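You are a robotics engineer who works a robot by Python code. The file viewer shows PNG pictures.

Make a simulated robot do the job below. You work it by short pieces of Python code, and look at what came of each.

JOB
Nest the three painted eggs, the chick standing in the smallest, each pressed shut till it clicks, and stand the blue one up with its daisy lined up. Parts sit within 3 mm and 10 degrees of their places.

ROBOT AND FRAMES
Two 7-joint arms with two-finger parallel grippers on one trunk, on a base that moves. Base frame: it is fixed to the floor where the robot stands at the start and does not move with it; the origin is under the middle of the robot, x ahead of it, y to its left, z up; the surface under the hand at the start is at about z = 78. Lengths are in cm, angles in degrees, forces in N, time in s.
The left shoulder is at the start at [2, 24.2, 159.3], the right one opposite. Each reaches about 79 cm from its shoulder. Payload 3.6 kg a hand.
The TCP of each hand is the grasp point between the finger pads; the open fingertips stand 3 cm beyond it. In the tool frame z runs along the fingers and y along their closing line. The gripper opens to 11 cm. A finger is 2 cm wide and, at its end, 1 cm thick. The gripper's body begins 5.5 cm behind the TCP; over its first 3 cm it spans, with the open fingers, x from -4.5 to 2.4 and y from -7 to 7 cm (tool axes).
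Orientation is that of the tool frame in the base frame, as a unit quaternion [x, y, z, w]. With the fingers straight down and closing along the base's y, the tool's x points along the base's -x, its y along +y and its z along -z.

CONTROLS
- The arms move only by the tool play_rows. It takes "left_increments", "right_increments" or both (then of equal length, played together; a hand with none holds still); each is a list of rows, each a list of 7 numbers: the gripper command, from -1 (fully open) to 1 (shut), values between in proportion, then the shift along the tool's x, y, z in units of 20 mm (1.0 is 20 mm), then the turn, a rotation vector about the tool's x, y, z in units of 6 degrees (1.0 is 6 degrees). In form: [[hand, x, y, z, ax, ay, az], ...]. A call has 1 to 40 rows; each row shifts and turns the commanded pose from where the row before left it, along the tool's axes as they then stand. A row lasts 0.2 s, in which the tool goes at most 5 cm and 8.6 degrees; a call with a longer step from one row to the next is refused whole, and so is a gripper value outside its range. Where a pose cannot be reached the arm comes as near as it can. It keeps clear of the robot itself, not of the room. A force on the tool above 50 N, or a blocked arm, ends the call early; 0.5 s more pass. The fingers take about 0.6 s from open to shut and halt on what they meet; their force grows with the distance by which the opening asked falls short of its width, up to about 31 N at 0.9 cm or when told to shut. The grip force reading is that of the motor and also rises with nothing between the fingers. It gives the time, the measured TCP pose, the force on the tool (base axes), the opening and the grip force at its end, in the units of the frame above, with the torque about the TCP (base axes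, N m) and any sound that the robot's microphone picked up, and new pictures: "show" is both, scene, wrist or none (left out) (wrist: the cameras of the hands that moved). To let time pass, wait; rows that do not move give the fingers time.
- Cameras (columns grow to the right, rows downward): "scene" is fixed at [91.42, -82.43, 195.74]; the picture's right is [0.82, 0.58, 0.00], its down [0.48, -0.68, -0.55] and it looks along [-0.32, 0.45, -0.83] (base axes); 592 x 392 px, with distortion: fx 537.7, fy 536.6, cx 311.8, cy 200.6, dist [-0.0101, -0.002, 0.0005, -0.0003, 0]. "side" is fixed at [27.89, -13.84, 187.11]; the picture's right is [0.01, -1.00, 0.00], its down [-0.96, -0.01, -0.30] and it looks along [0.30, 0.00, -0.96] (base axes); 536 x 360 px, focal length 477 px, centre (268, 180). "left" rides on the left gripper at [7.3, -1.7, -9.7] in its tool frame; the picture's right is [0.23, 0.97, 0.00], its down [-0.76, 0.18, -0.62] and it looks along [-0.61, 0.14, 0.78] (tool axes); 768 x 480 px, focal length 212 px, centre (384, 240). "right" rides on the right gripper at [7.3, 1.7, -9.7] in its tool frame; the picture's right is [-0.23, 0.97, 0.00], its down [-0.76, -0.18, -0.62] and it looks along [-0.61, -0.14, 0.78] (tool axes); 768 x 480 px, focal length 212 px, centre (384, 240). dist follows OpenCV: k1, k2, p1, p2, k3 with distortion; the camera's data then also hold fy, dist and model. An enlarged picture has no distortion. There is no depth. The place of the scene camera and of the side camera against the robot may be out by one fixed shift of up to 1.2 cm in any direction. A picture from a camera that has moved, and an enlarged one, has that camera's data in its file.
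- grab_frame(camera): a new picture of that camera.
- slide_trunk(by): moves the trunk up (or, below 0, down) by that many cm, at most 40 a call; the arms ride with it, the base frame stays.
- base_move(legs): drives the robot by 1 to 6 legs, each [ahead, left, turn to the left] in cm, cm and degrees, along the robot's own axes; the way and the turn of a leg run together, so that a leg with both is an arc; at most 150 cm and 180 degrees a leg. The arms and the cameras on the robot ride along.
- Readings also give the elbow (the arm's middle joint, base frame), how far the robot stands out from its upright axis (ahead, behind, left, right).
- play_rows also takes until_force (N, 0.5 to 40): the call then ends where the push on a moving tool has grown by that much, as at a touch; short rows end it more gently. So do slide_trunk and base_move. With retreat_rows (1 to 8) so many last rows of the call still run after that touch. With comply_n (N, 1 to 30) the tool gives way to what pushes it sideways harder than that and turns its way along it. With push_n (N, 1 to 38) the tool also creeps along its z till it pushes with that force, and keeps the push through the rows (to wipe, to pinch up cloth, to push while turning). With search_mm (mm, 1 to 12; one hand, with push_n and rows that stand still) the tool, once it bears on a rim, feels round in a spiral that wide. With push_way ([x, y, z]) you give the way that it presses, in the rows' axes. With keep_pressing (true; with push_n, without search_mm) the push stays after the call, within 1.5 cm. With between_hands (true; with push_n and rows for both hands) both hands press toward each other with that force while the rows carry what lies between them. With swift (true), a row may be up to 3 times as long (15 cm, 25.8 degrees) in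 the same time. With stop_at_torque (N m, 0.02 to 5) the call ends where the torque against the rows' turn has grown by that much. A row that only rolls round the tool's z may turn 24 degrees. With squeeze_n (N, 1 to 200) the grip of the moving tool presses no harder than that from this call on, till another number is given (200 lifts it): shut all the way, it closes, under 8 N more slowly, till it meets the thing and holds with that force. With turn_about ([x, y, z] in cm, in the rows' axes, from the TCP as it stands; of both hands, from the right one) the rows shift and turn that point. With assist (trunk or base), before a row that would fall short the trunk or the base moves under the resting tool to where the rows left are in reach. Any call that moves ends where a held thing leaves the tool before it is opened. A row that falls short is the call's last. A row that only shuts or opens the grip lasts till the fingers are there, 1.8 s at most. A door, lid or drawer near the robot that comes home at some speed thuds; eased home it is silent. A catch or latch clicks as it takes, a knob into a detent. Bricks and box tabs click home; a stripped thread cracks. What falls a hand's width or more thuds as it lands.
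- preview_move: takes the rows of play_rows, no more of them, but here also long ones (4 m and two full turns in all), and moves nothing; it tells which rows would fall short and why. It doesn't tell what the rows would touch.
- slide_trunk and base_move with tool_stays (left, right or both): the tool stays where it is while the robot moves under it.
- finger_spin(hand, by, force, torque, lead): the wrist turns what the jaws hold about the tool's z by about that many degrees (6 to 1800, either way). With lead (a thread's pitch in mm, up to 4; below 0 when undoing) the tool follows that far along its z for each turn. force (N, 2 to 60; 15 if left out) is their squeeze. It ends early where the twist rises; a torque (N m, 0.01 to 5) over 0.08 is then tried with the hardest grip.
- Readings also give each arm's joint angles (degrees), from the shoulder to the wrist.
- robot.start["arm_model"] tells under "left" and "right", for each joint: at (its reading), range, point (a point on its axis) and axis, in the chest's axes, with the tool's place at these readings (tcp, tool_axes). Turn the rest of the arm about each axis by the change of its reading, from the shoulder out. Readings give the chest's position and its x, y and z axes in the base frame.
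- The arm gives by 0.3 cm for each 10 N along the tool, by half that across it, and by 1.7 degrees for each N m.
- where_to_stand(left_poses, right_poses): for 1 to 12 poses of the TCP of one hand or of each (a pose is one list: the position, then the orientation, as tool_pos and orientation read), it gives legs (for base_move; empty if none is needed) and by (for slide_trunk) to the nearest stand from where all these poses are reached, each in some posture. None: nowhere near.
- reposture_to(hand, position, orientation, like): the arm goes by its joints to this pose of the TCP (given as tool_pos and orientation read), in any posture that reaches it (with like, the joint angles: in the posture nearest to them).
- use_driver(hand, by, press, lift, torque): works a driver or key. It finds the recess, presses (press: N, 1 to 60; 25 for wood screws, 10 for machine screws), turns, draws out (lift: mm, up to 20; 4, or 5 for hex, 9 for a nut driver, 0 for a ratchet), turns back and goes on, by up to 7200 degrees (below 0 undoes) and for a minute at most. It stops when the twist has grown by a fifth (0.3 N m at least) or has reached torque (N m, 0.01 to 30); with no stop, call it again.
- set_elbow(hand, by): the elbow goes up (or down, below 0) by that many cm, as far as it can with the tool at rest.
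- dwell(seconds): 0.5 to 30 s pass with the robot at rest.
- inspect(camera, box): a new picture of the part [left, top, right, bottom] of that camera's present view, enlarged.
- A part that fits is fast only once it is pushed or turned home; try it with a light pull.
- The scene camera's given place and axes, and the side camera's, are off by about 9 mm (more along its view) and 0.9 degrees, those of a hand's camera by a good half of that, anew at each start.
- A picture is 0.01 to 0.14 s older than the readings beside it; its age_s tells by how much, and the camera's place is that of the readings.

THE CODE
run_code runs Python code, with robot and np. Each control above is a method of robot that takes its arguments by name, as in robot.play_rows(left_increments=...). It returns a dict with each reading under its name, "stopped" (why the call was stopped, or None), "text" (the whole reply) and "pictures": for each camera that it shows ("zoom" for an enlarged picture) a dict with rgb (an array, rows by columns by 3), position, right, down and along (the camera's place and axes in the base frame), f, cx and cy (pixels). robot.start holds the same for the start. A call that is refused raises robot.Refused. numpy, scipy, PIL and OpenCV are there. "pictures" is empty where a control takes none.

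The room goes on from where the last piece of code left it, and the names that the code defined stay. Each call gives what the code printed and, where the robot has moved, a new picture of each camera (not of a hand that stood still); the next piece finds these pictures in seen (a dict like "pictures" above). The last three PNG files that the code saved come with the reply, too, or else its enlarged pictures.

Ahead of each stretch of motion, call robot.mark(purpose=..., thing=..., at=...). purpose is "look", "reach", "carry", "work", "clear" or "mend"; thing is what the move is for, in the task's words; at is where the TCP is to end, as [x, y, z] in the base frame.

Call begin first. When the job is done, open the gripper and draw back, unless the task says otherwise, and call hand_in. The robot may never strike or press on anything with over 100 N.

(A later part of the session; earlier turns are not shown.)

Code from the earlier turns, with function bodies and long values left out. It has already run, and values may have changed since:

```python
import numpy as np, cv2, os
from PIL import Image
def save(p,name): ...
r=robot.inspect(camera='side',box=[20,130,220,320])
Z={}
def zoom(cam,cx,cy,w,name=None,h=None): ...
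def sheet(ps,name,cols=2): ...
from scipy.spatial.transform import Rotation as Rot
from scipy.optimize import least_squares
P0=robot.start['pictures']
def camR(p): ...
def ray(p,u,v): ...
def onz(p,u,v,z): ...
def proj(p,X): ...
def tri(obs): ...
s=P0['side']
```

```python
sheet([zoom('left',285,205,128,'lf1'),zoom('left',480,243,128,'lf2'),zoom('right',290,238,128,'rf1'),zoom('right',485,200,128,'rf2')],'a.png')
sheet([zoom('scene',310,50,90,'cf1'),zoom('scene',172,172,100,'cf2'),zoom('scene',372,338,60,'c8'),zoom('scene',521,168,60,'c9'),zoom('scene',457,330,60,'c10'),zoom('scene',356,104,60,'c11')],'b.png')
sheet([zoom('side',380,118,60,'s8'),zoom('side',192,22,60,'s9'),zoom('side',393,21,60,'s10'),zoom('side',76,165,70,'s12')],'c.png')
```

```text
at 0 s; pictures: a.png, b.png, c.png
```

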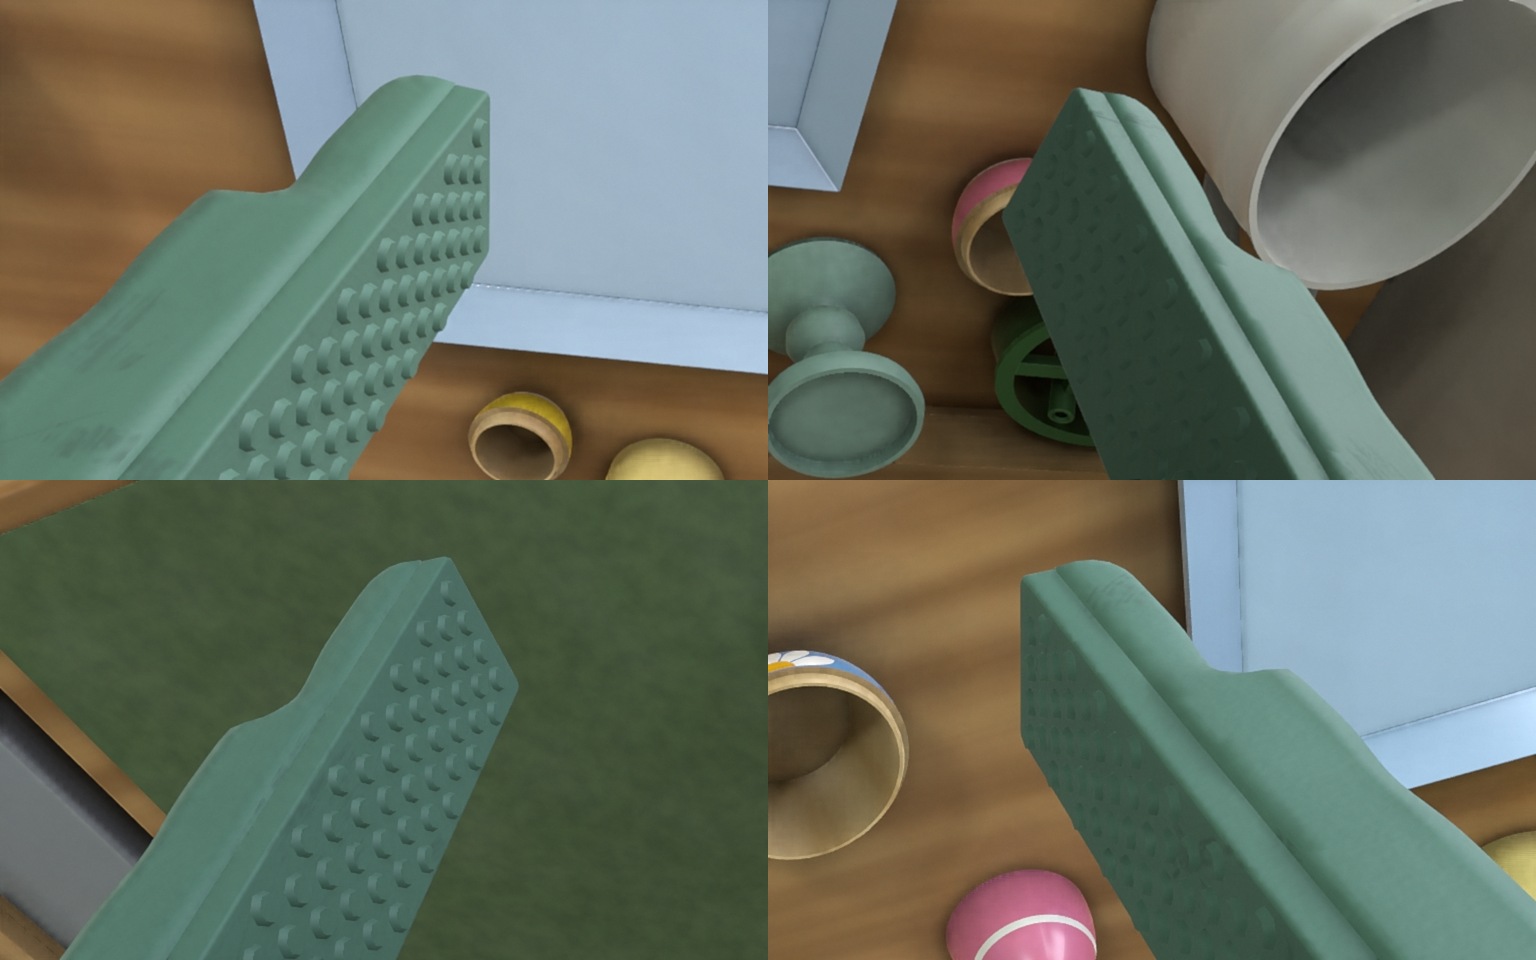

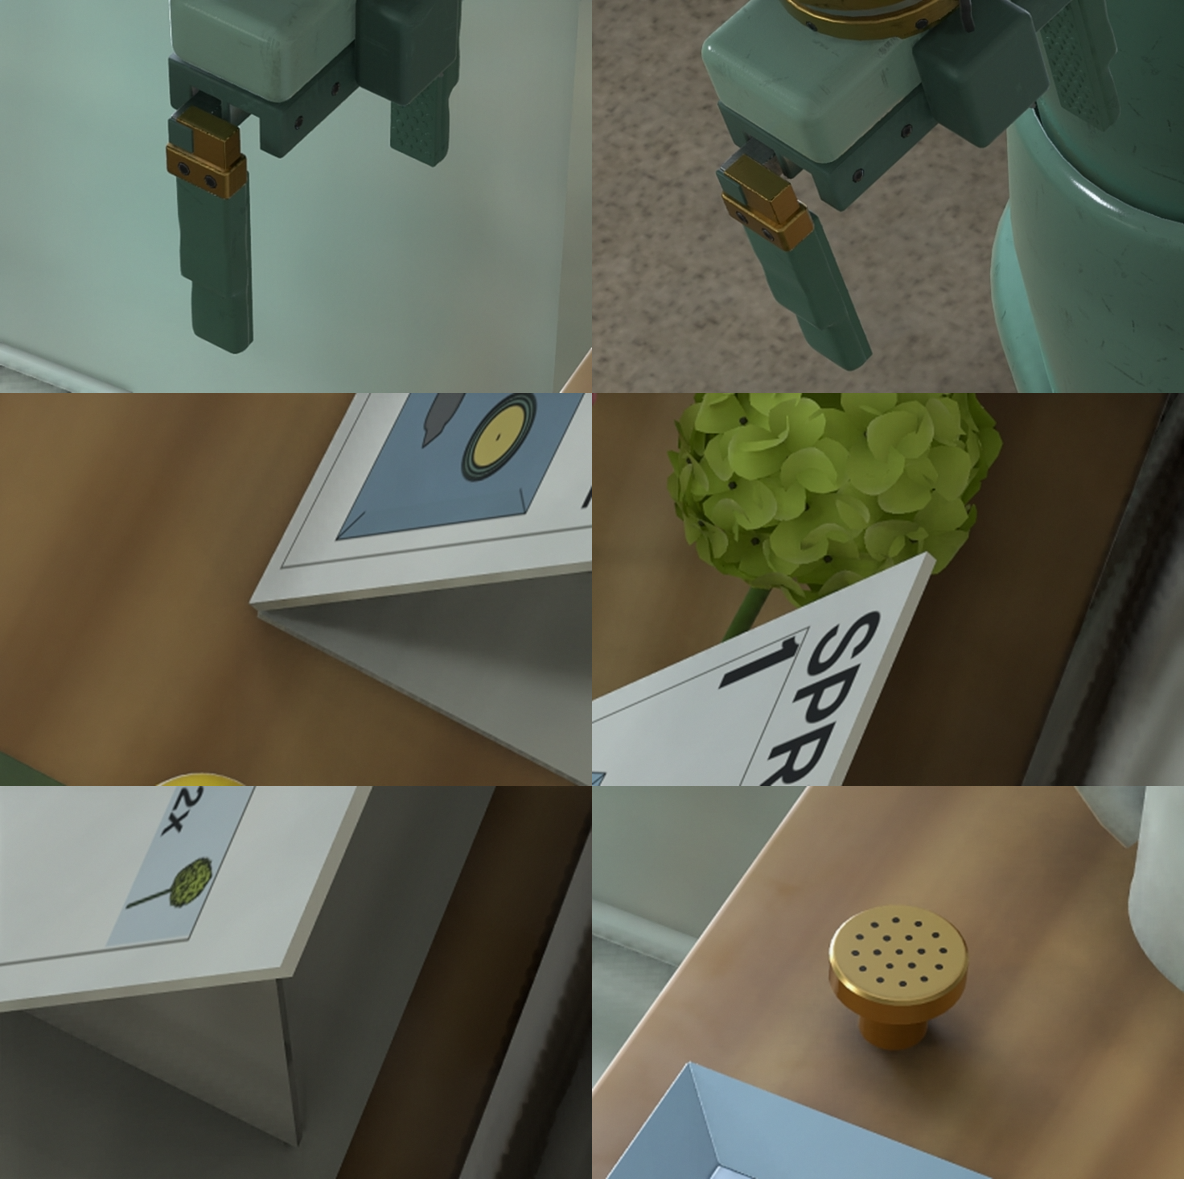

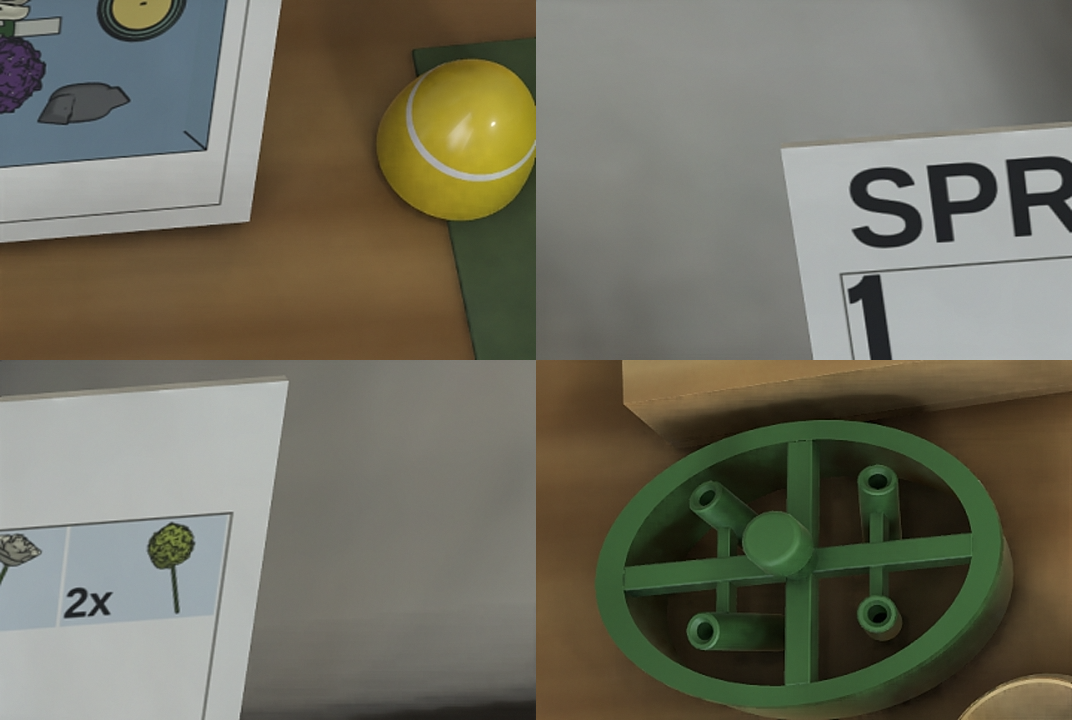

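```python
CAMS=['scene','side','left','right']
def camof(n): return {'c':'scene','s':'side','l':'left','r':'right'}[n[0]]
for n in Z: Z[n]['cam']=camof(n)
for n in P0: P0[n]['cam']=n
_zoom=zoom
def zoom(cam,cx,cy,w,name=None,h=None):
    p=_zoom(cam,cx,cy,w,name,h); p['cam']=cam; return p
OBS={
 'ti1':[('s1',358,255),('c1',215.5,253.5),('l1',314,156),('r1',1728-1536,641-480)],
 'to1':[('s1',260,173),('c1',319,200),('l1',383,257),('r1',1870-1536,720-480)],
 'ti2':[('s2',735-536,250),('c2',851-592,153)],
 'to2':[('s2',808-536,151),('c2',892-592,231)],
 'ti3':[('s3',191,484-360),('c3',363,589-393),('l3',1287-768,344),('r3',440,1252-960)],
 'to3':[('s3',295,556-360),('c3',249,591-393),('l3',1111-768,209),('r3',343,1188-960)],
 'ti4':[('c7',313,1046-786),('l7',1798-1536,313),('r7',1126-768,1326-960)],
 'to4':[('c7',284,945-786),('l7',1949-1536,224),('r7',1505-768,1059-960)],
 'mat1':[('c4',883-592,571-393),('l4',374,712-480),('r4',1916-1536,1191-960)],
 'mat2':[('s8',413,50),('c_yt',388,1051-786)],
 'card_bl':[('s6',785-536,935-720),('c6',889-592,967-786)],
 'card_bl2':[('s6',815.5-536,912.5-720),('c6',894-592,984-786)],
 'card_bl3':[('s6',842-536,850-720),('c6',926-592,989-786)],
 'card_br':[('s8',249,221.5),('c8',250,603-393)],
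 'card_br2':[('s8',220.5,204.5),('c8',281.5,568-393)],
 'card_br3':[('s8',207,150),('c8',336,540-393)],
 'card_tl':[('s9',781-536,149),('c9',926-592,552-393)],
 'card_tl2':[('s9',840.5-536,274),('c9',809-592,627-393)],
 'card_tr':[('s10',288,381-360),('c10',280,966-786)],
 'card_tr2':[('s10',232,513-360),('c10',188.5,939-786)],
 'spout':[('s_chick',268,272),('c_chick',257,46),('l_chick',563,183)],
}
# points fixed to tools: (hand, sx, sy) fingertip inner corners
st=robot.start
def toolpose(r,h): return np.array(r[h+'_tool_pos'],float),Rot.from_quat(r[h+'_orientation'])
TOBS=[]
for n,h,sx,sy,u,v in [('lf1','left',1,-1,489,92),('lf1','left',-1,-1,489,252),('lf2','left',1,1,309,88),('lf2','left',-1,1,235,210),
   ('rf1','right',1,-1,448,77),('rf1','right',-1,-1,519,206),('rf2','right',1,1,253,97),('rf2','right',-1,1,253,262),
   ('cf1','left',1,1,391,149),('cf1','left',-1,1,433,168),('cf2','right',1,1,468,110),('cf2','right',-1,1,511,132)]:
    TOBS.append((n,toolpose(st,h),st[h+'_gripper_width'],sx,sy,u,v))
CORR={c:np.zeros(6) for c in CAMS}
def fix(p,corr=None):
    c=(corr or CORR)[p['cam']]
    R=camR(p);q=dict(p);q['position']=np.array(p['position'])+R@c[:3]
    R2=R@Rot.from_rotvec(np.radians(c[3:])).as_matrix()
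    q['right'],q['down'],q['along']=R2.T
    return q
SAMEZ=[['ti1','ti2','ti3','ti4'],['to1','to2','to3','to4'],['mat1','mat2'],['card_bl','card_br'],['card_bl2','card_br2'],['card_tl','card_tr'],['card_tl2','card_tr2']]
KNOWNZ={}
def BA(verbose=True):
    global CORR,PTS,FING
    names=list(OBS)
    X0=np.array([tri([(fix(Z[n]),u,v) for n,u,v in OBS[k]])[0] for k in names])
    x0=np.concatenate([np.concatenate([CORR[c] for c in CAMS]),[1,3,0],X0.ravel()])
    def res(x,show=False):
        corr={c:x[6*i:6*i+6] for i,c in enumerate(CAMS)}
        wx,zt,dy=x[24:27];X=dict(zip(names,x[27:].reshape(-1,3)));out=[];F={}
        def f(n):
            if n not in F: F[n]=fix(Z[n],corr)
            return F[n]
        for k in names:
            for n,u,v in OBS[k]:
                p=f(n);e=proj(p,X[k])-[u,v]
                d=np.linalg.norm(X[k]-p['position'])
                sig=np.hypot(1.2,0.025*p['f']/d)
                out+=list(e/sig)
                if show and np.abs(e/sig).max()>1.5: print(k,n,e)
        for n,(t,R),w,sx,sy,u,v in TOBS:
            p=f(n);Y=t+R.apply([sx*wx,sy*(w/2+dy),zt]);e=proj(p,Y)-[u,v]
            d=np.linalg.norm(Y-p['position']);sig=np.hypot(2,0.03*p['f']/d)
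            out+=list(e/sig)
            if show and np.abs(e/sig).max()>1.5: print('fing',n,sx,sy,e)
        for g in SAMEZ:
            zs=np.array([X[k][2] for k in g]);out+=list((zs-zs.mean())/0.02)
        for k,(z,s) in KNOWNZ.items(): out.append((X[k][2]-z)/s)
        for c in CAMS:
            s=[.8,.8,1.1,.6,.6,.6] if c in('scene','side') else [.3,.3,.4,.35,.35,.35]
            out+=list(corr[c]/s)
        out+=[(wx-1)/.1,(zt-3)/.1,dy/.1]
        return np.array(out)
    s=least_squares(res,x0,loss='soft_l1',f_scale=2)
    res(s.x,verbose)
    CORR={c:s.x[6*i:6*i+6] for i,c in enumerate(CAMS)};PTS=dict(zip(names,s.x[27:].reshape(-1,3)));FING=s.x[24:27]
    sd=np.sqrt(np.diag(np.linalg.inv(s.jac.T@s.jac)))
    if verbose:
        print('cost',s.cost,len(s.fun),len(s.x))
        for i,c in enumerate(CAMS): print(c,CORR[c],sd[6*i:6*i+6])
        print('fing',FING)
        for i,k in enumerate(names): print(k,PTS[k],sd[27+3*i:30+3*i])
BA()
```

```text
fing rf2 -1 1 [-0.25 -5.24]
cost 18.451318319117405 177 90
scene [ 0.52 -0.24 -0.26  0.48 -0.41  0.  ] [0.24 0.2  0.2  0.09 0.1  0.08]
side [ 0.01  0.05  0.18  0.03  0.39 -0.52] [0.21 0.26 0.16 0.14 0.11 0.09]
left [-0.08 -0.04  0.05  0.51 -0.08 -0.69] [0.04 0.07 0.1  0.13 0.11 0.06]
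right [ 0.3   0.35 -0.01  0.43 -0.01 -0.18] [0.03 0.07 0.11 0.11 0.06 0.07]
fing [0.97 3.02 0.09]
ti1 [54.75 11.78 78.53] [0.09 0.09 0.14]
to1 [56.6  14.22 79.79] [0.09 0.1  0.14]
ti2 [ 59.   -21.66  78.53] [0.08 0.06 0.14]
to2 [ 61.41 -23.55  79.78] [0.08 0.06 0.14]
ti3 [ 39.5  -24.14  78.53] [0.06 0.04 0.14]
to3 [ 37.63 -26.57  79.78] [0.06 0.03 0.14]
ti4 [35.29  9.29 78.52] [0.08 0.08 0.14]
to4 [32.85 11.18 79.78] [0.08 0.08 0.14]
mat1 [ 39.32 -51.69  77.89] [0.07 0.05 0.15]
mat2 [ 82.58 -46.22  77.9 ] [0.12 0.08 0.15]
card_bl [72.3   0.67 78.35] [0.09 0.1  0.15]
card_bl2 [72.75 -0.18 78.95] [0.09 0.1  0.15]
card_bl3 [73.82 -1.05 80.73] [0.09 0.1  0.16]
card_br [ 77.04 -41.19  78.35] [0.11 0.07 0.15]
card_br2 [ 77.26 -40.28  78.95] [0.1  0.07 0.15]
card_br3 [ 78.13 -39.59  80.59] [0.1  0.07 0.16]
card_tl [ 87.22   2.32 104.48] [0.09 0.12 0.15]
card_tl2 [ 85.8    1.25 101.82] [0.09 0.12 0.15]
card_tr [ 91.95 -39.52 104.48] [0.12 0.1  0.14]
card_tr2 [ 90.32 -38.8  101.82] [0.11 0.09 0.14]
spout [32.68 26.83 89.45] [0.09 0.13 0.16]
at 0 s; pictures: none, as the robot has not moved
```

```python
from scipy.ndimage import map_coordinates, gaussian_filter
def T(*obs): return tri([(fix(Z[n]),u,v) for n,u,v in obs])
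print('chick head',T(('s_chick',220,187),('c_chick',364,154),('l_chick',441,224)))
print('pb rim',T(('s_pb',794-536,174),('c_pb',894-592,176),('r_pb',1365-768,712-480)))
print('yb rim',T(('s_yb',305,549-360),('c_yb',264,605-393)))
print('bb rim',T(('s_b',681-536,911-720),('c_b',929-592,866-786),('r_b',418,666-480),('l_b',1262-768,268)))
def circ(c,r,n=180,ax=None):
    t=np.linspace(0,2*np.pi,n,endpoint=False)
    P=np.stack([r*np.cos(t),r*np.sin(t),0*t],1)
    if ax is not None: P=ax.apply(P)
    return P+np.array(c)
def overlay(p,curves,scale=2,crop=None,gain=1):
    im=np.clip(np.asarray(p['rgb']).astype(float)*gain,0,255).astype(np.uint8)
    im=cv2.resize(im,None,fx=scale,fy=scale,interpolation=cv2.INTER_CUBIC)
    q=fix(p);cols=[(255,0,0),(0,255,0),(0,200,255),(255,0,255),(255,255,0),(255,255,255)]
    for i,C in enumerate(curves):
        uv=(proj(q,np.atleast_2d(C))+0.5)*scale-0.5
        for u,v in uv: 
            if abs(u)<1e5 and abs(v)<1e5: cv2.circle(im,(int(round(u)),int(round(v))),1,cols[i%6],-1)
    if crop: im=im[int(crop[1]*scale):int(crop[3]*scale),int(crop[0]*scale):int(crop[2]*scale)]
    return im
def zoomat(cam,X,wcm,name=None,base=None):
    b=base or robot.grab_frame(camera=cam)['pictures'][cam]; b['cam']=cam
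    q=fix(b);u,v=proj(q,X);d=(np.array(X)-q['position'])@q['along']
    w=max(wcm*b['f']/d,20)
    H,W=b['rgb'].shape[:2];h=w*H/W
    u=np.clip(u,w/2,W-w/2);v=np.clip(v,h/2,H-h/2)
    return zoom(cam,u,v,w,name)
def big(p,s=2,gain=1.0): return overlay(p,[],s,None,gain)
sheet([overlay(Z['s_yb'],[],4,(220,110,390,280),1.3),overlay(Z['c_yb'],[],4,(180,140,350,310),1.3),overlay(Z['s_pb'],[],3,(155,70,380,295),1.3),overlay(Z['c_pb'],[],4,(210,110,380,280),1.3)],'a.png')
sheet([zoomat('left',[65.6,-16.3,80],10,'l_yb'),zoomat('right',[52.6,-40.6,81],17,'r_bb'),zoomat('left',[52.6,-40.6,81],17,'l_bb'),zoomat('side',[36,33,80],8,'s_chick2')],'b.png')
```

```text
chick head (array([35.79, 32.63, 80.35]), [0.02, 0.02, 0.02])
pb rim (array([56.24, 22.68, 81.37]), [0.07, 0.06, 0.07])
yb rim (array([ 65.53, -15.92,  80.58]), [0.0, 0.0])
bb rim (array([ 52.76, -39.73,  82.23]), [0.12, 0.07, 0.13, 0.08])
at 0 s; pictures: a.png, b.png
```

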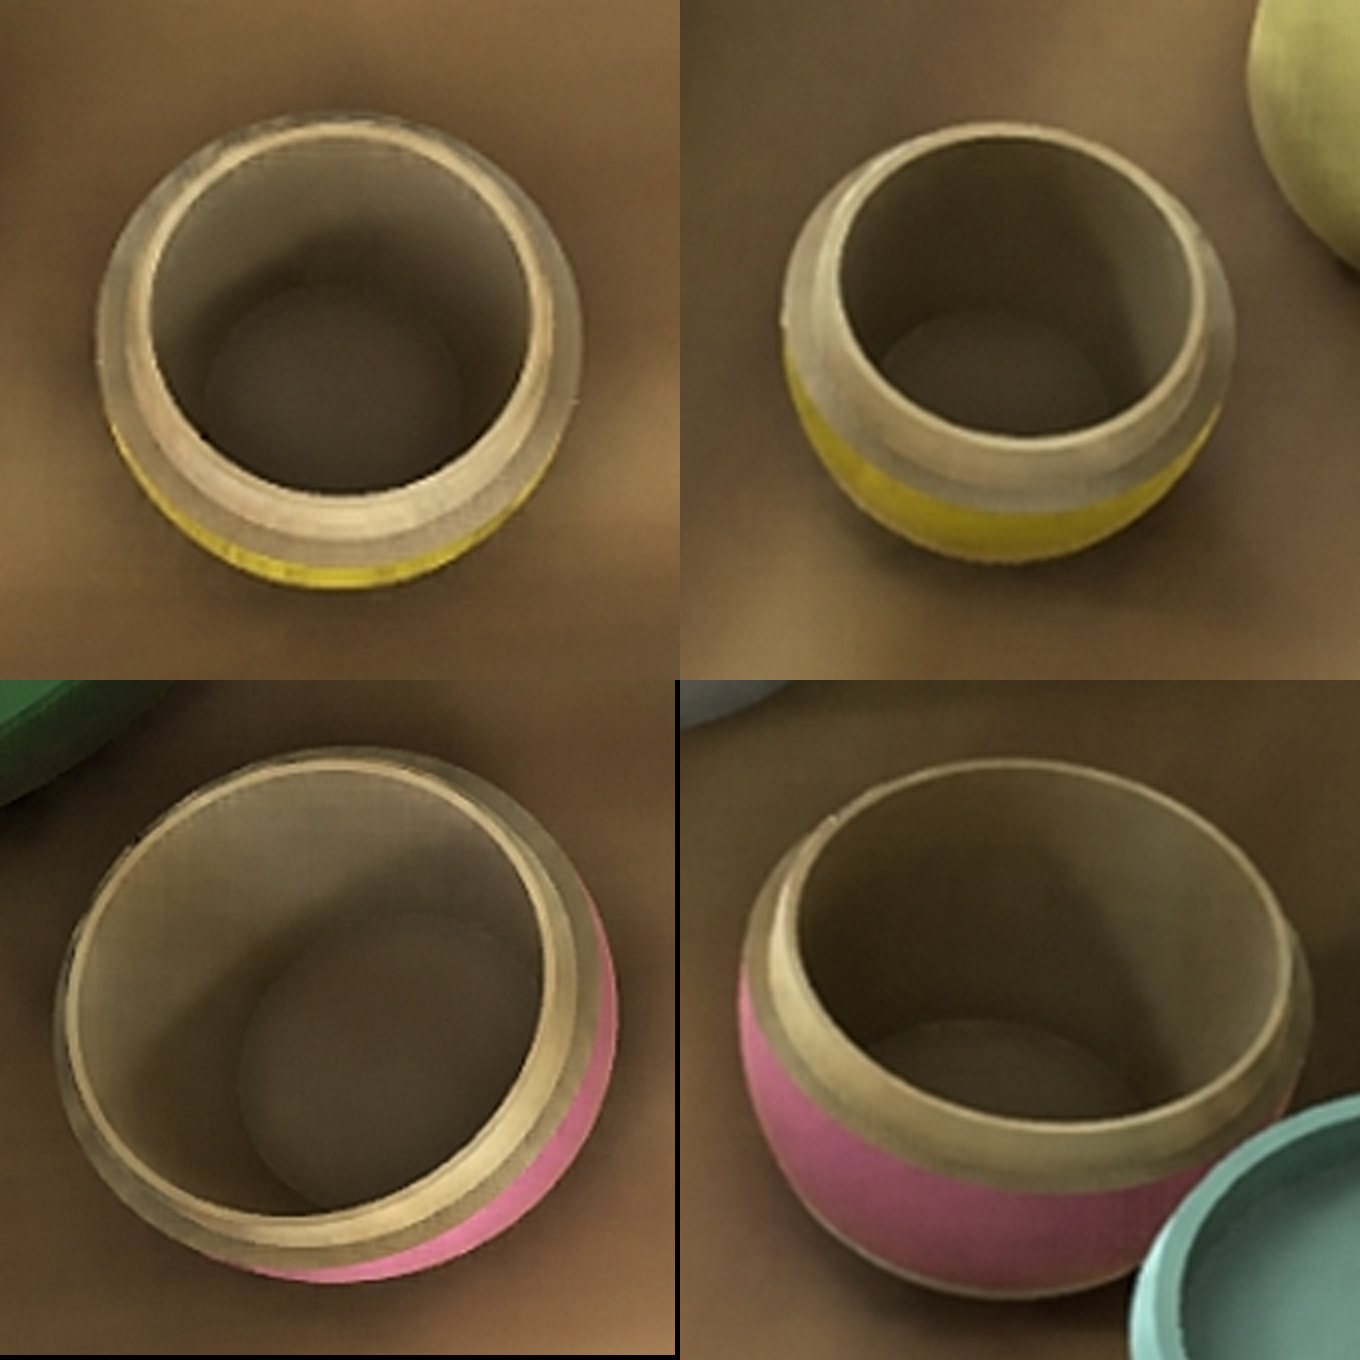

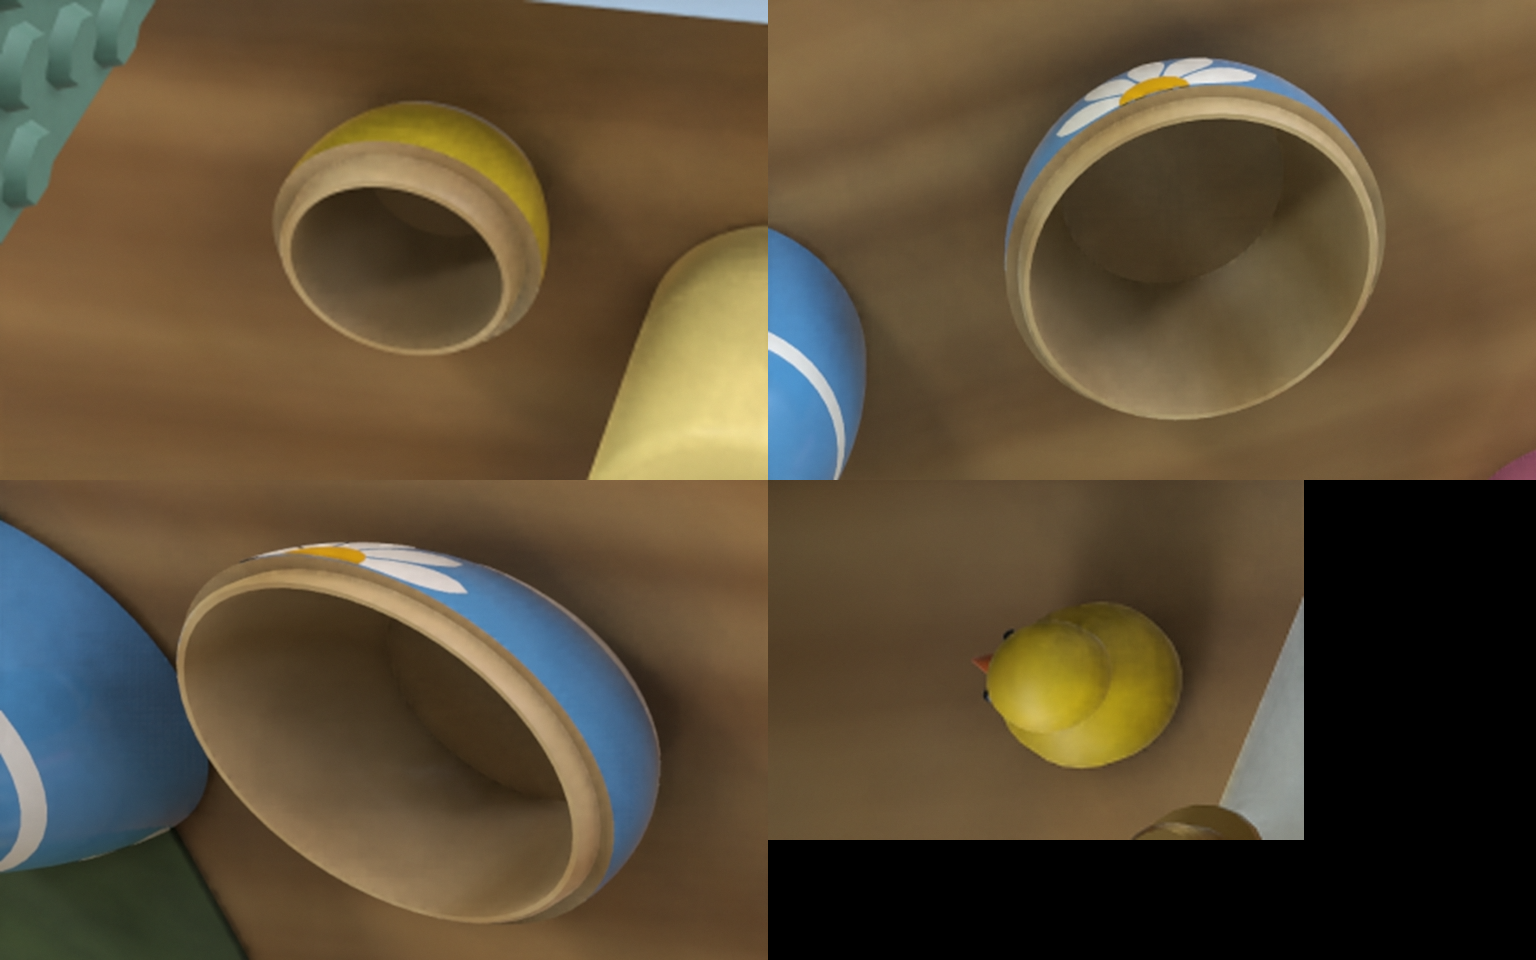

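```python
def fitcirc(views,z0,fixc=None,fixz=None,fixr=None):
    # views: list of (picture,[(u,v)...]); horizontal circle
    rays=[ray(fix(p),u,v) for p,pts in views for u,v in pts]
    O=np.array([r[0] for r in rays]);D=np.array([r[1] for r in rays])
    def hit(z): return O+D*((z-O[:,2])/D[:,2])[:,None]
    H=hit(z0);c=H.mean(0);r=np.linalg.norm(H-c,axis=1).mean()
    def res(x):
        e=np.linalg.norm(hit(x[2])[:,:2]-x[:2],axis=1)-x[3]
        ex=[(x[2]-z0)*1e-3]
        if fixc is not None: ex+=list((x[:2]-np.array(fixc)[:2])*100)
        if fixz is not None: ex.append((x[2]-fixz)*100)
        if fixr is not None: ex.append((x[3]-fixr)*100)
        return np.concatenate([e,ex])
    x0=np.array([c[0],c[1],z0,fixr or r])
    if fixc is not None: x0[:2]=np.array(fixc)[:2]
    s=least_squares(res,x0)
    s=least_squares(res,s.x,loss='soft_l1',f_scale=0.02)
    return s.x,float(np.sqrt(np.mean(s.fun**2)))
def edgepts(p,c,r,w=0.12,sign=0,n=90,arc=None,thr=0):
    q=fix(p);im=gaussian_filter(np.asarray(p['rgb']).astype(float),(1,1,0));H,W=im.shape[:2]
    out=[]
    ts=np.linspace(0,360,n,endpoint=False) if arc is None else np.linspace(arc[0],arc[1],n)
    for t in np.radians(ts):
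        rr=np.linspace(r-w,r+w,41);X=np.array(c[:3])+np.outer(rr,[np.cos(t),np.sin(t),0]);uv=proj(q,X)
        if uv.min()<1 or uv[:,0].max()>W-2 or uv[:,1].max()>H-2: continue
        val=np.stack([map_coordinates(im[...,k],[uv[:,1],uv[:,0]],order=1) for k in range(3)],1)
        g=np.gradient(gaussian_filter(val,(1.2,0)),axis=0)
        s=np.linalg.norm(g,axis=1) if sign==0 else sign*g.sum(1)
        k=np.argmax(s)
        if 1<k<39 and s[k]>thr: out.append(tuple(uv[k]))
    return out
def autocirc(names,x,sign=1,ws=(0.2,0.1,0.07),**kw):
    x=np.array(x,float)
    for w in ws:
        V=[]
        for n in names:
            arc=None
            if isinstance(n,tuple): n,arc=n
            V.append((Z[n],edgepts(Z[n],x,x[3],w,sign,arc=arc)))
        x,e=fitcirc(V,x[2],**kw)
    return x,e
def cp(pts,o,s,off=(0,0)): return [((u-off[0]+.5)/s-.5+o[0],(v-off[1]+.5)/s-.5+o[1]) for u,v in pts]
np.set_printoptions(precision=3)
yb,e=autocirc(['s_yb','c_yb','l_yb'],[65.53,-15.92,80.58,1.65]);print('yb',yb,e)
pb,e=autocirc(['s_pb','c_pb','r_pb'],[56.24,22.68,81.37,2.65]);print('pb',pb,e)
bb,e=autocirc(['s_b','c_b','r_bb','l_bb'],[52.76,-39.73,82.23,3.55]);print('bb',bb,e)
print('y shoulder',fitcirc([(Z['s_yb'],cp([(97,340),(584,340),(340,566),(130,450),(230,540),(480,520),(545,450),(150,195),(530,195)],(220,110),4)),(Z['c_yb'],cp([(783,310),(1236,330),(1030,511),(850,455),(1170,468),(930,497)],(180,140),4,(680,0))),(Z['l_yb'],[(273,222),(375,142),(470,168),(541,255),(310,158)])],80,fixc=yb))
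print('y lip base',fitcirc([(Z['s_yb'],cp([(128,335),(552,335),(340,538),(200,485),(480,485)],(220,110),4))],80,fixc=yb))
print('y floor',fitcirc([(Z['s_yb'],cp([(207,400),(465,400),(335,283),(245,318),(425,318)],(220,110),4)),(Z['c_yb'],cp([(885,360),(985,311),(1100,385),(925,322),(1060,338)],(180,140),4,(680,0))),(Z['l_yb'],[(380,196),(410,225),(460,236)])],78.3,fixc=yb))
print('p shoulder',fitcirc([(Z['s_pb'],cp([(53,1030),(600,980),(370,745),(290,1270),(520,1180),(540,825),(120,1195)],(155,70),3,(0,680))),(Z['c_pb'],cp([(745,970),(1313,1010),(1060,1193),(850,1130),(1200,1166)],(210,110),4,(680,680))),(Z['r_pb'],cp([(1163,785),(1200,718),(1300,640),(1420,590),(1205,826)],(0,0),1,(768,480)))],81,fixc=pb))
print('p floor',fitcirc([(Z['s_pb'],cp([(240,1080),(410,913),(290,970),(500,940),(310,1200)],(155,70),3,(0,680))),(Z['c_pb'],cp([(880,1048),(985,1018),(1130,1085),(1070,1035)],(210,110),4,(680,680)))],78.3,fixc=pb))
print('b shoulder',fitcirc([(Z['r_bb'],cp([(1006,275),(1386,235),(1200,85),(1080,130),(1320,117),(1030,193)],(0,0),1,(768,0))),(Z['l_bb'],cp([(300,554),(440,600),(540,690),(600,790),(612,850),(210,578)],(0,0),1,(0,480))),(Z['s_b'],cp([(774,920),(675,822),(680,1011)],(0,0),1,(536,720)))],81.7,fixc=bb))
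print('b floor',fitcirc([(Z['r_bb'],cp([(1065,220),(1100,265),(1165,283),(1240,258),(1281,180)],(0,0),1,(768,0))),(Z['l_bb'],cp([(388,650),(420,725),(490,782),(555,800)],(0,0),1,(0,480))),(Z['s_b'],cp([(657,875),(715,932),(610,902),(700,968)],(0,0),1,(536,720)))],78.3,fixc=bb))
sheet([overlay(Z[n],[circ(x[:3],x[3])],1) for n,x in [('s_yb',yb),('c_yb',yb),('l_yb',yb),('s_pb',pb),('c_pb',pb),('r_pb',pb),('s_b',bb),('c_b',bb),('r_bb',bb)]],'a.png',3)
```

```text
yb [ 65.517 -15.937  80.667   1.687] 0.012798164167490435
pb [56.219 22.527 81.529  2.638] 0.019103701773732617
bb [ 52.763 -39.716  82.471   3.635] 0.021663329061251492
y shoulder (array([ 65.517, -15.937,  80.093,   2.16 ]), 0.030149796225167266)
y lip base (array([ 65.517, -15.937,  80.114,   1.88 ]), 0.01349358091095426)
y floor (array([ 65.517, -15.937,  78.256,   1.159]), 0.01624468691371114)
p shoulder (array([56.219, 22.527, 80.914,  3.109]), 0.033255869197389105)
p floor (array([56.219, 22.527, 78.334,  1.841]), 0.03471270159468382)
b shoulder (array([ 52.763, -39.716,  81.899,   4.11 ]), 0.05397680700122469)
b floor (array([ 52.763, -39.716,  78.633,   2.475]), 0.07457352360340629)
at 0 s; pictures: none, as the robot has not moved
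```

```python
ZT=77.85
def mask(p,col):
    im=cv2.GaussianBlur(np.asarray(p['rgb']).astype(np.uint8),(0,0),0.8).astype(float)
    R,G,B=im[...,0]+1,im[...,1]+1,im[...,2]+1
    if col=='blue': m=(B>1.15*R)&(B>1.05*G)
    if col=='pink': m=(B>0.95*G)&(R>1.25*G)
    if col=='yellow': m=(G>0.76*R)&(B<0.45*G)&(R>G*0.95)
    m|=(B>0.8*R)&(B>0.85*G)&(im.sum(2)>260)
    return m.astype(np.uint8)
def contour(p,col,X):
    m=mask(p,col);m=cv2.morphologyEx(m,cv2.MORPH_CLOSE,np.ones((7,7),np.uint8));m=cv2.morphologyEx(m,cv2.MORPH_OPEN,np.ones((5,5),np.uint8))
    cs,_=cv2.findContours(m,cv2.RETR_EXTERNAL,cv2.CHAIN_APPROX_NONE)
    u,v=proj(fix(p),X)
    c=max(cs,key=lambda c:cv2.pointPolygonTest(c,(float(u),float(v)),True))[:,0].astype(float)
    d=c-c.mean(0);c+=0.5*d/np.linalg.norm(d,axis=1)[:,None]
    return c
ANG=np.radians(np.arange(0,360,6));DIRS=np.stack([np.cos(ANG),np.sin(ANG)],1)
def dome(c,R,H,pw=2,qw=2,ax=None,n=90):
    t=np.linspace(0,np.pi/2,40);h=H*np.sin(t)**(2/pw);r=R*np.abs(np.cos(t))**(2/qw)
    P=np.concatenate([circ([0,0,a],b,n) for a,b in zip(h,r)])
    if ax is not None: P=ax.apply(P)
    return P+np.array(c)
def fitdome(names,col,c0,R0,H0):
    data=[(fix(Z[n]),(contour(Z[n],col,np.array(c0)+[0,0,H0*.4])@DIRS.T).max(0)) for n in names]
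    def res(x):
        D=dome(x[:3],x[3],x[4],x[5],x[6]);out=[]
        for q,s in data:
            d=(x[:3]-q['position'])@q['along']
            out.append(((proj(q,D)@DIRS.T).max(0)-s)*d/q['f'])
        return np.concatenate(out+[[(x[2]-c0[2])*.3,(x[5]-2)*.02,(x[6]-2)*.02]])
    s=least_squares(res,list(c0)+[R0,H0,2,2],loss='soft_l1',f_scale=.03)
    return s.x,np.sqrt(np.mean(s.fun**2)),np.median(np.abs(s.fun))
print(T(('s_pt',812-536,535-360),('c_pt',886-592,595-393),('r_b',622,825-480)))
print(T(('s_yt',265,902-720),('c_yt',297,1015-786)))
print(T(('s_b',930-536,882-720),('c_b',836-592,1080-786),('r_b',157,735-480)))
zoomat('right',[65.5,-30.5,80],16,'r_pt');zoomat('right',[54,-51,80],20,'r_bt');zoomat('scene',[54,-51,80],16,'c_bt');zoomat('side',[54,-51,80],16,'s_bt');zoomat('left',[54,-51,81],22,'l_bt')
pt=fitdome(['s_pt','c_pt','r_pt'],'pink',[65.5,-30.5,ZT],3.1,5);print(pt)
yt=fitdome(['s_yt','c_yt'],'yellow',[79,-47,ZT+.05],2.15,4);print(yt)
bt=fitdome(['s_bt','c_bt','r_bt'],'blue',[54,-51,ZT+.05],4.1,6);print(bt)
pt,yt,bt=pt[0],yt[0],bt[0]
sheet([overlay(Z[n],[dome(x[:3],*x[3:],n=30)],1) for n,x in [('s_pt',pt),('c_pt',pt),('r_pt',pt),('s_yt',yt),('c_yt',yt),('l_bt',bt),('s_bt',bt),('c_bt',bt),('r_bt',bt)]],'a.png',3)
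im=Image.open('a.png');im.resize((im.width*2//3,im.height*2//3)).save('a.png')
sheet([big(Z['c_bt'],2,1.3)],'b.png',1)
```

```text
(array([ 65.63, -30.68,  79.09]), [0.04, 0.02, 0.05])
(array([ 79.53, -47.17,  78.67]), [0.04, 0.04])
(array([ 55.32, -51.6 ,  79.05]), [0.15, 0.06, 0.12])
(array([ 65.597, -30.601,  77.742,   3.075,   5.468,   2.098,   1.75 ]), np.float64(0.021667426428961387), np.float64(0.014107499104959103))
code8:20: RuntimeWarning: divide by zero encountered in power
  t=np.linspace(0,np.pi/2,40);h=H*np.sin(t)**(2/pw);r=R*np.abs(np.cos(t))**(2/qw)
code3:20: RuntimeWarning: invalid value encountered in matmul
  c=(X-p['position'])@camR(p)
code3:21: RuntimeWarning: invalid value encountered in divide
  return np.stack([p['cx']+p['f']*c[...,0]/c[...,2],p['cy']+p.get('fy',p['f'])*c[...,1]/c[...,2]],-1)
(array([ 79.482, -47.151,  77.947,   2.179,   4.188,   1.456,   2.12 ]), np.float64(0.030178663205378865), np.float64(0.01198328220505728))
(array([ 55.211, -51.555,  77.901,   4.068,   7.204,   2.348,   1.488]), np.float64(0.06488107405021225), np.float64(0.014711636727310923))
at 0 s; pictures: a.png, b.png
```

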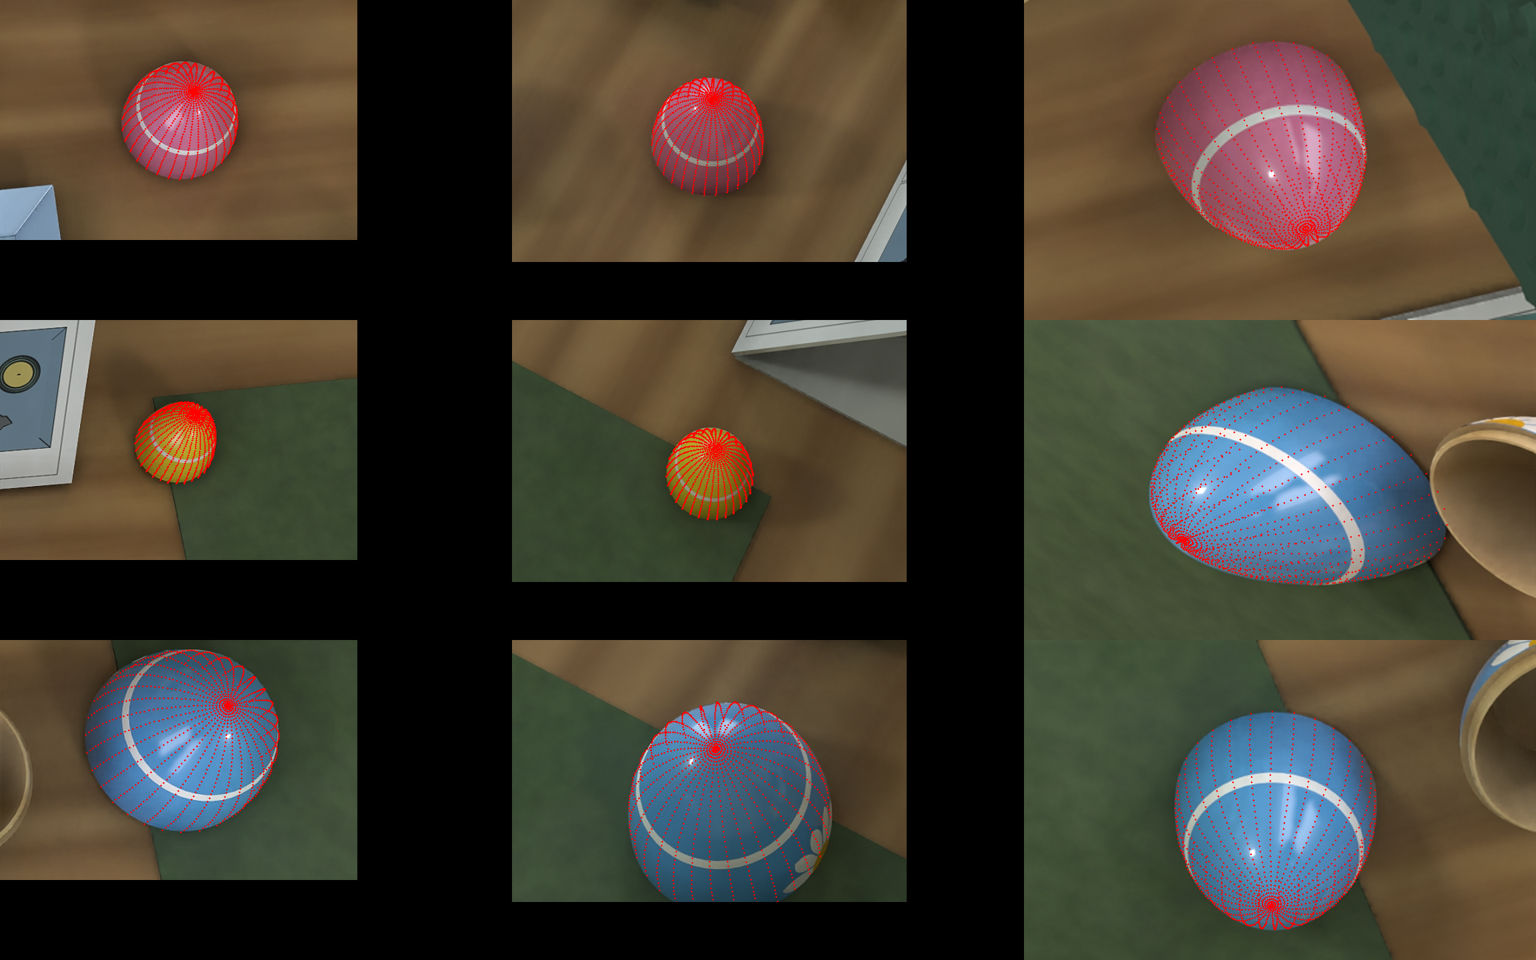

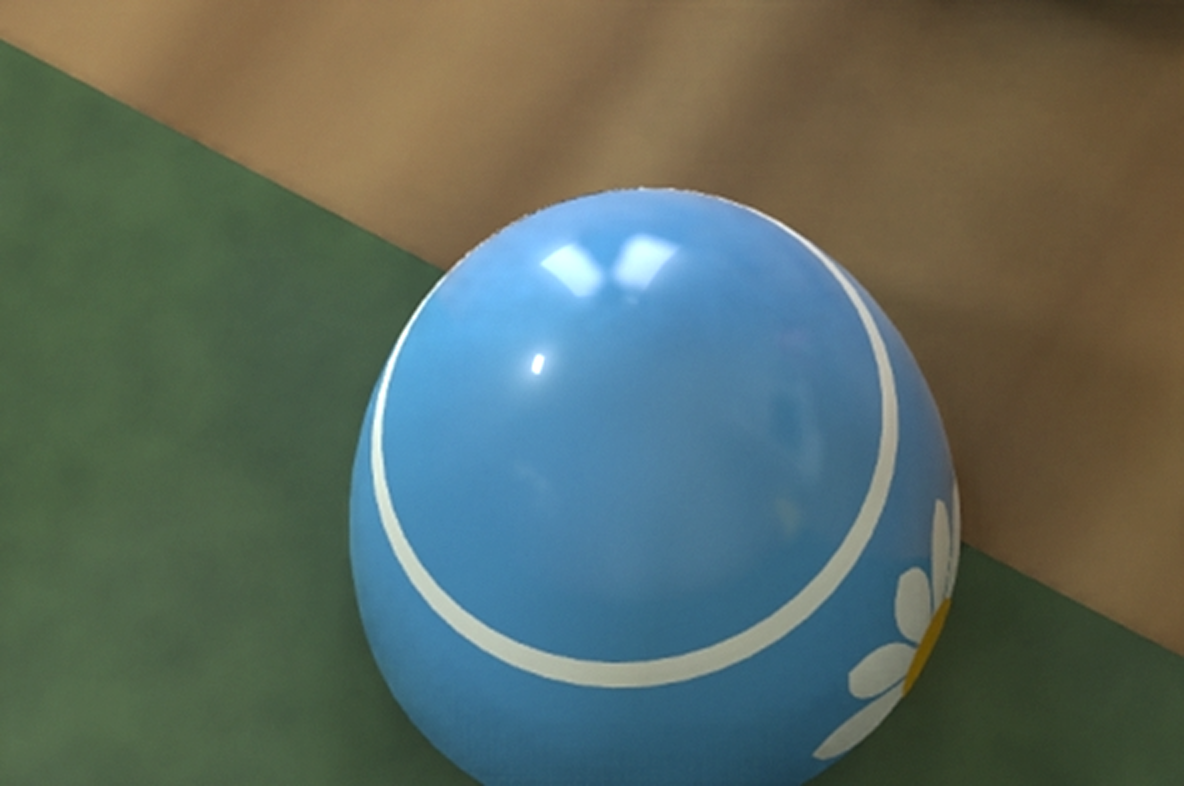

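```python
def azi(p,u,v,c,z):
    X=onz(fix(p),u,v,z);d=X[:2]-np.array(c)[:2];return round(np.degrees(np.arctan2(d[1],d[0])),1),round(np.linalg.norm(d),2)
print('top daisy',azi(Z['c_bt'],950/2,598/2,bt,bt[2]),azi(Z['c_bt'],904/2,696/2,bt,bt[2]))
print('bot daisy',azi(Z['r_bb'],1119-768,105,bb,81.87),azi(Z['r_bb'],1190-768,85,bb,81.87),azi(Z['l_bb'],366,565-480,bb,81.87),azi(Z['l_bb'],287,553-480,bb,81.87))
def sph(obs):
    rs=[ray(fix(Z[n]),u,v) for n,pts in obs for u,v in pts]
    def res(x): return [np.linalg.norm(np.cross(x[:3]-o,d))-x[3] for o,d in rs]
    s=least_squares(res,[35.8,32.5,79.8,1]);return s.x,np.abs(s.fun).max()
zoomat('scene',[35.8,32.5,79.5],10,'c_chick2');zoomat('left',[35.8,32.5,79.5],8,'l_chick2')
print('head',sph([('s_chick2',cp([(988,676),(1111,672),(1050,619),(1045,733),(1092,632),(1003,715)],(0,0),1,(768,480))),('l_chick',[(480,218),(440,256),(404,232),(443,192)]),('c_chick',[(348,153),(364,136),(362,171)])]))
print('body',sph([('s_chick2',cp([(1182,680),(1100,601),(1085,768),(1160,628),(1150,742),(1025,742)],(0,0),1,(768,480))),('l_chick',[(363,232),(395,249),(462,184)]),('c_chick',[(336,178),(360,206),(343,162)])]))
sheet([Z['c_chick2'],Z['l_chick2'],zoom('side',70,245,160,'s_can'),zoom('scene',400,85,110,'c_can')],'a.png')
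sheet([zoom('left',560,130,400,'l_wall'),zoom('side',100,270,200,'s_wall'),zoom('scene',330,100,300,'c_wall'),zoom('right',600,105,330,'r_wall')],'b.png')
```

```text
top daisy (np.float64(22.7), np.float64(4.15)) (np.float64(2.0), np.float64(4.17))
bot daisy (np.float64(-164.2), np.float64(4.17)) (np.float64(175.2), np.float64(4.15)) (np.float64(172.9), np.float64(4.17)) (np.float64(-166.2), np.float64(4.14))
head (array([35.802, 32.62 , 80.372,  0.814]), np.float64(0.05029230247956562))
body (array([35.806, 32.702, 78.667,  1.22 ]), np.float64(0.05780575708764468))
Traceback (most recent call last):
  File "code9", line 13, in <module>
    sheet([Z['c_chick2'],Z['l_chick2'],zoom('side',70,245,160,'s_can'),zoom('scene',400,85,110,'c_can')],'a.png')
                                       ~~~~^^^^^^^^^^^^^^^^^^^^^^^^^^^
  File "code5", line 8, in zoom
    p=_zoom(cam,cx,cy,w,name,h); p['cam']=cam; return p
  File "code2", line 6, in zoom
    r=robot.inspect(camera=cam,box=[int(round(cx-w/2)),int(round(cy-h/2)),int(round(cx+w/2)),int(round(cy+h/2))])
Refused: -10 is not a number from 0 to 536
at 0 s; pictures: 075_zoom.png, 077_zoom.png
```

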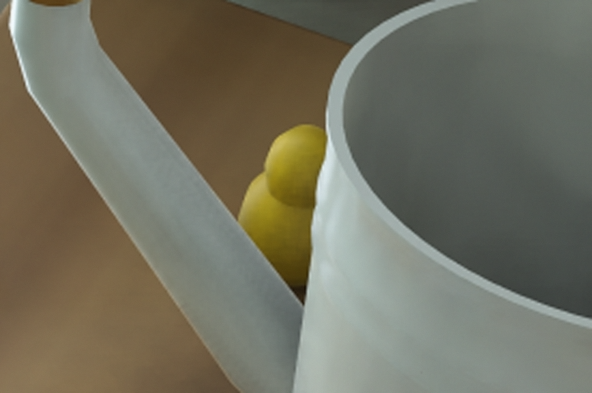

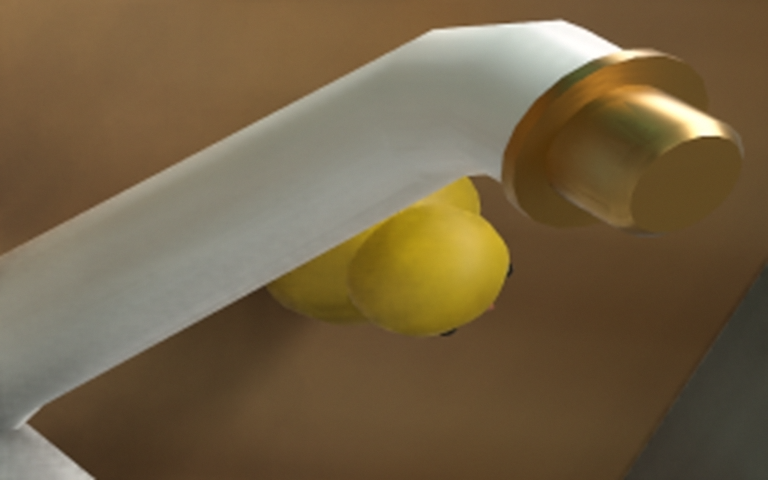

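```python
sheet([big(zoom('side',85,245,170,'s_can'),2),big(zoom('scene',400,85,110,'c_can'),2),big(zoom('left',515,205,160,'l_can'),1)],'a.png')
sheet([zoom('left',560,130,400,'l_wall'),zoom('side',120,270,240,'s_wall'),zoom('scene',330,100,300,'c_wall'),zoom('right',600,105,330,'r_wall')],'b.png')
```

```text
at 0 s; pictures: b.png
```

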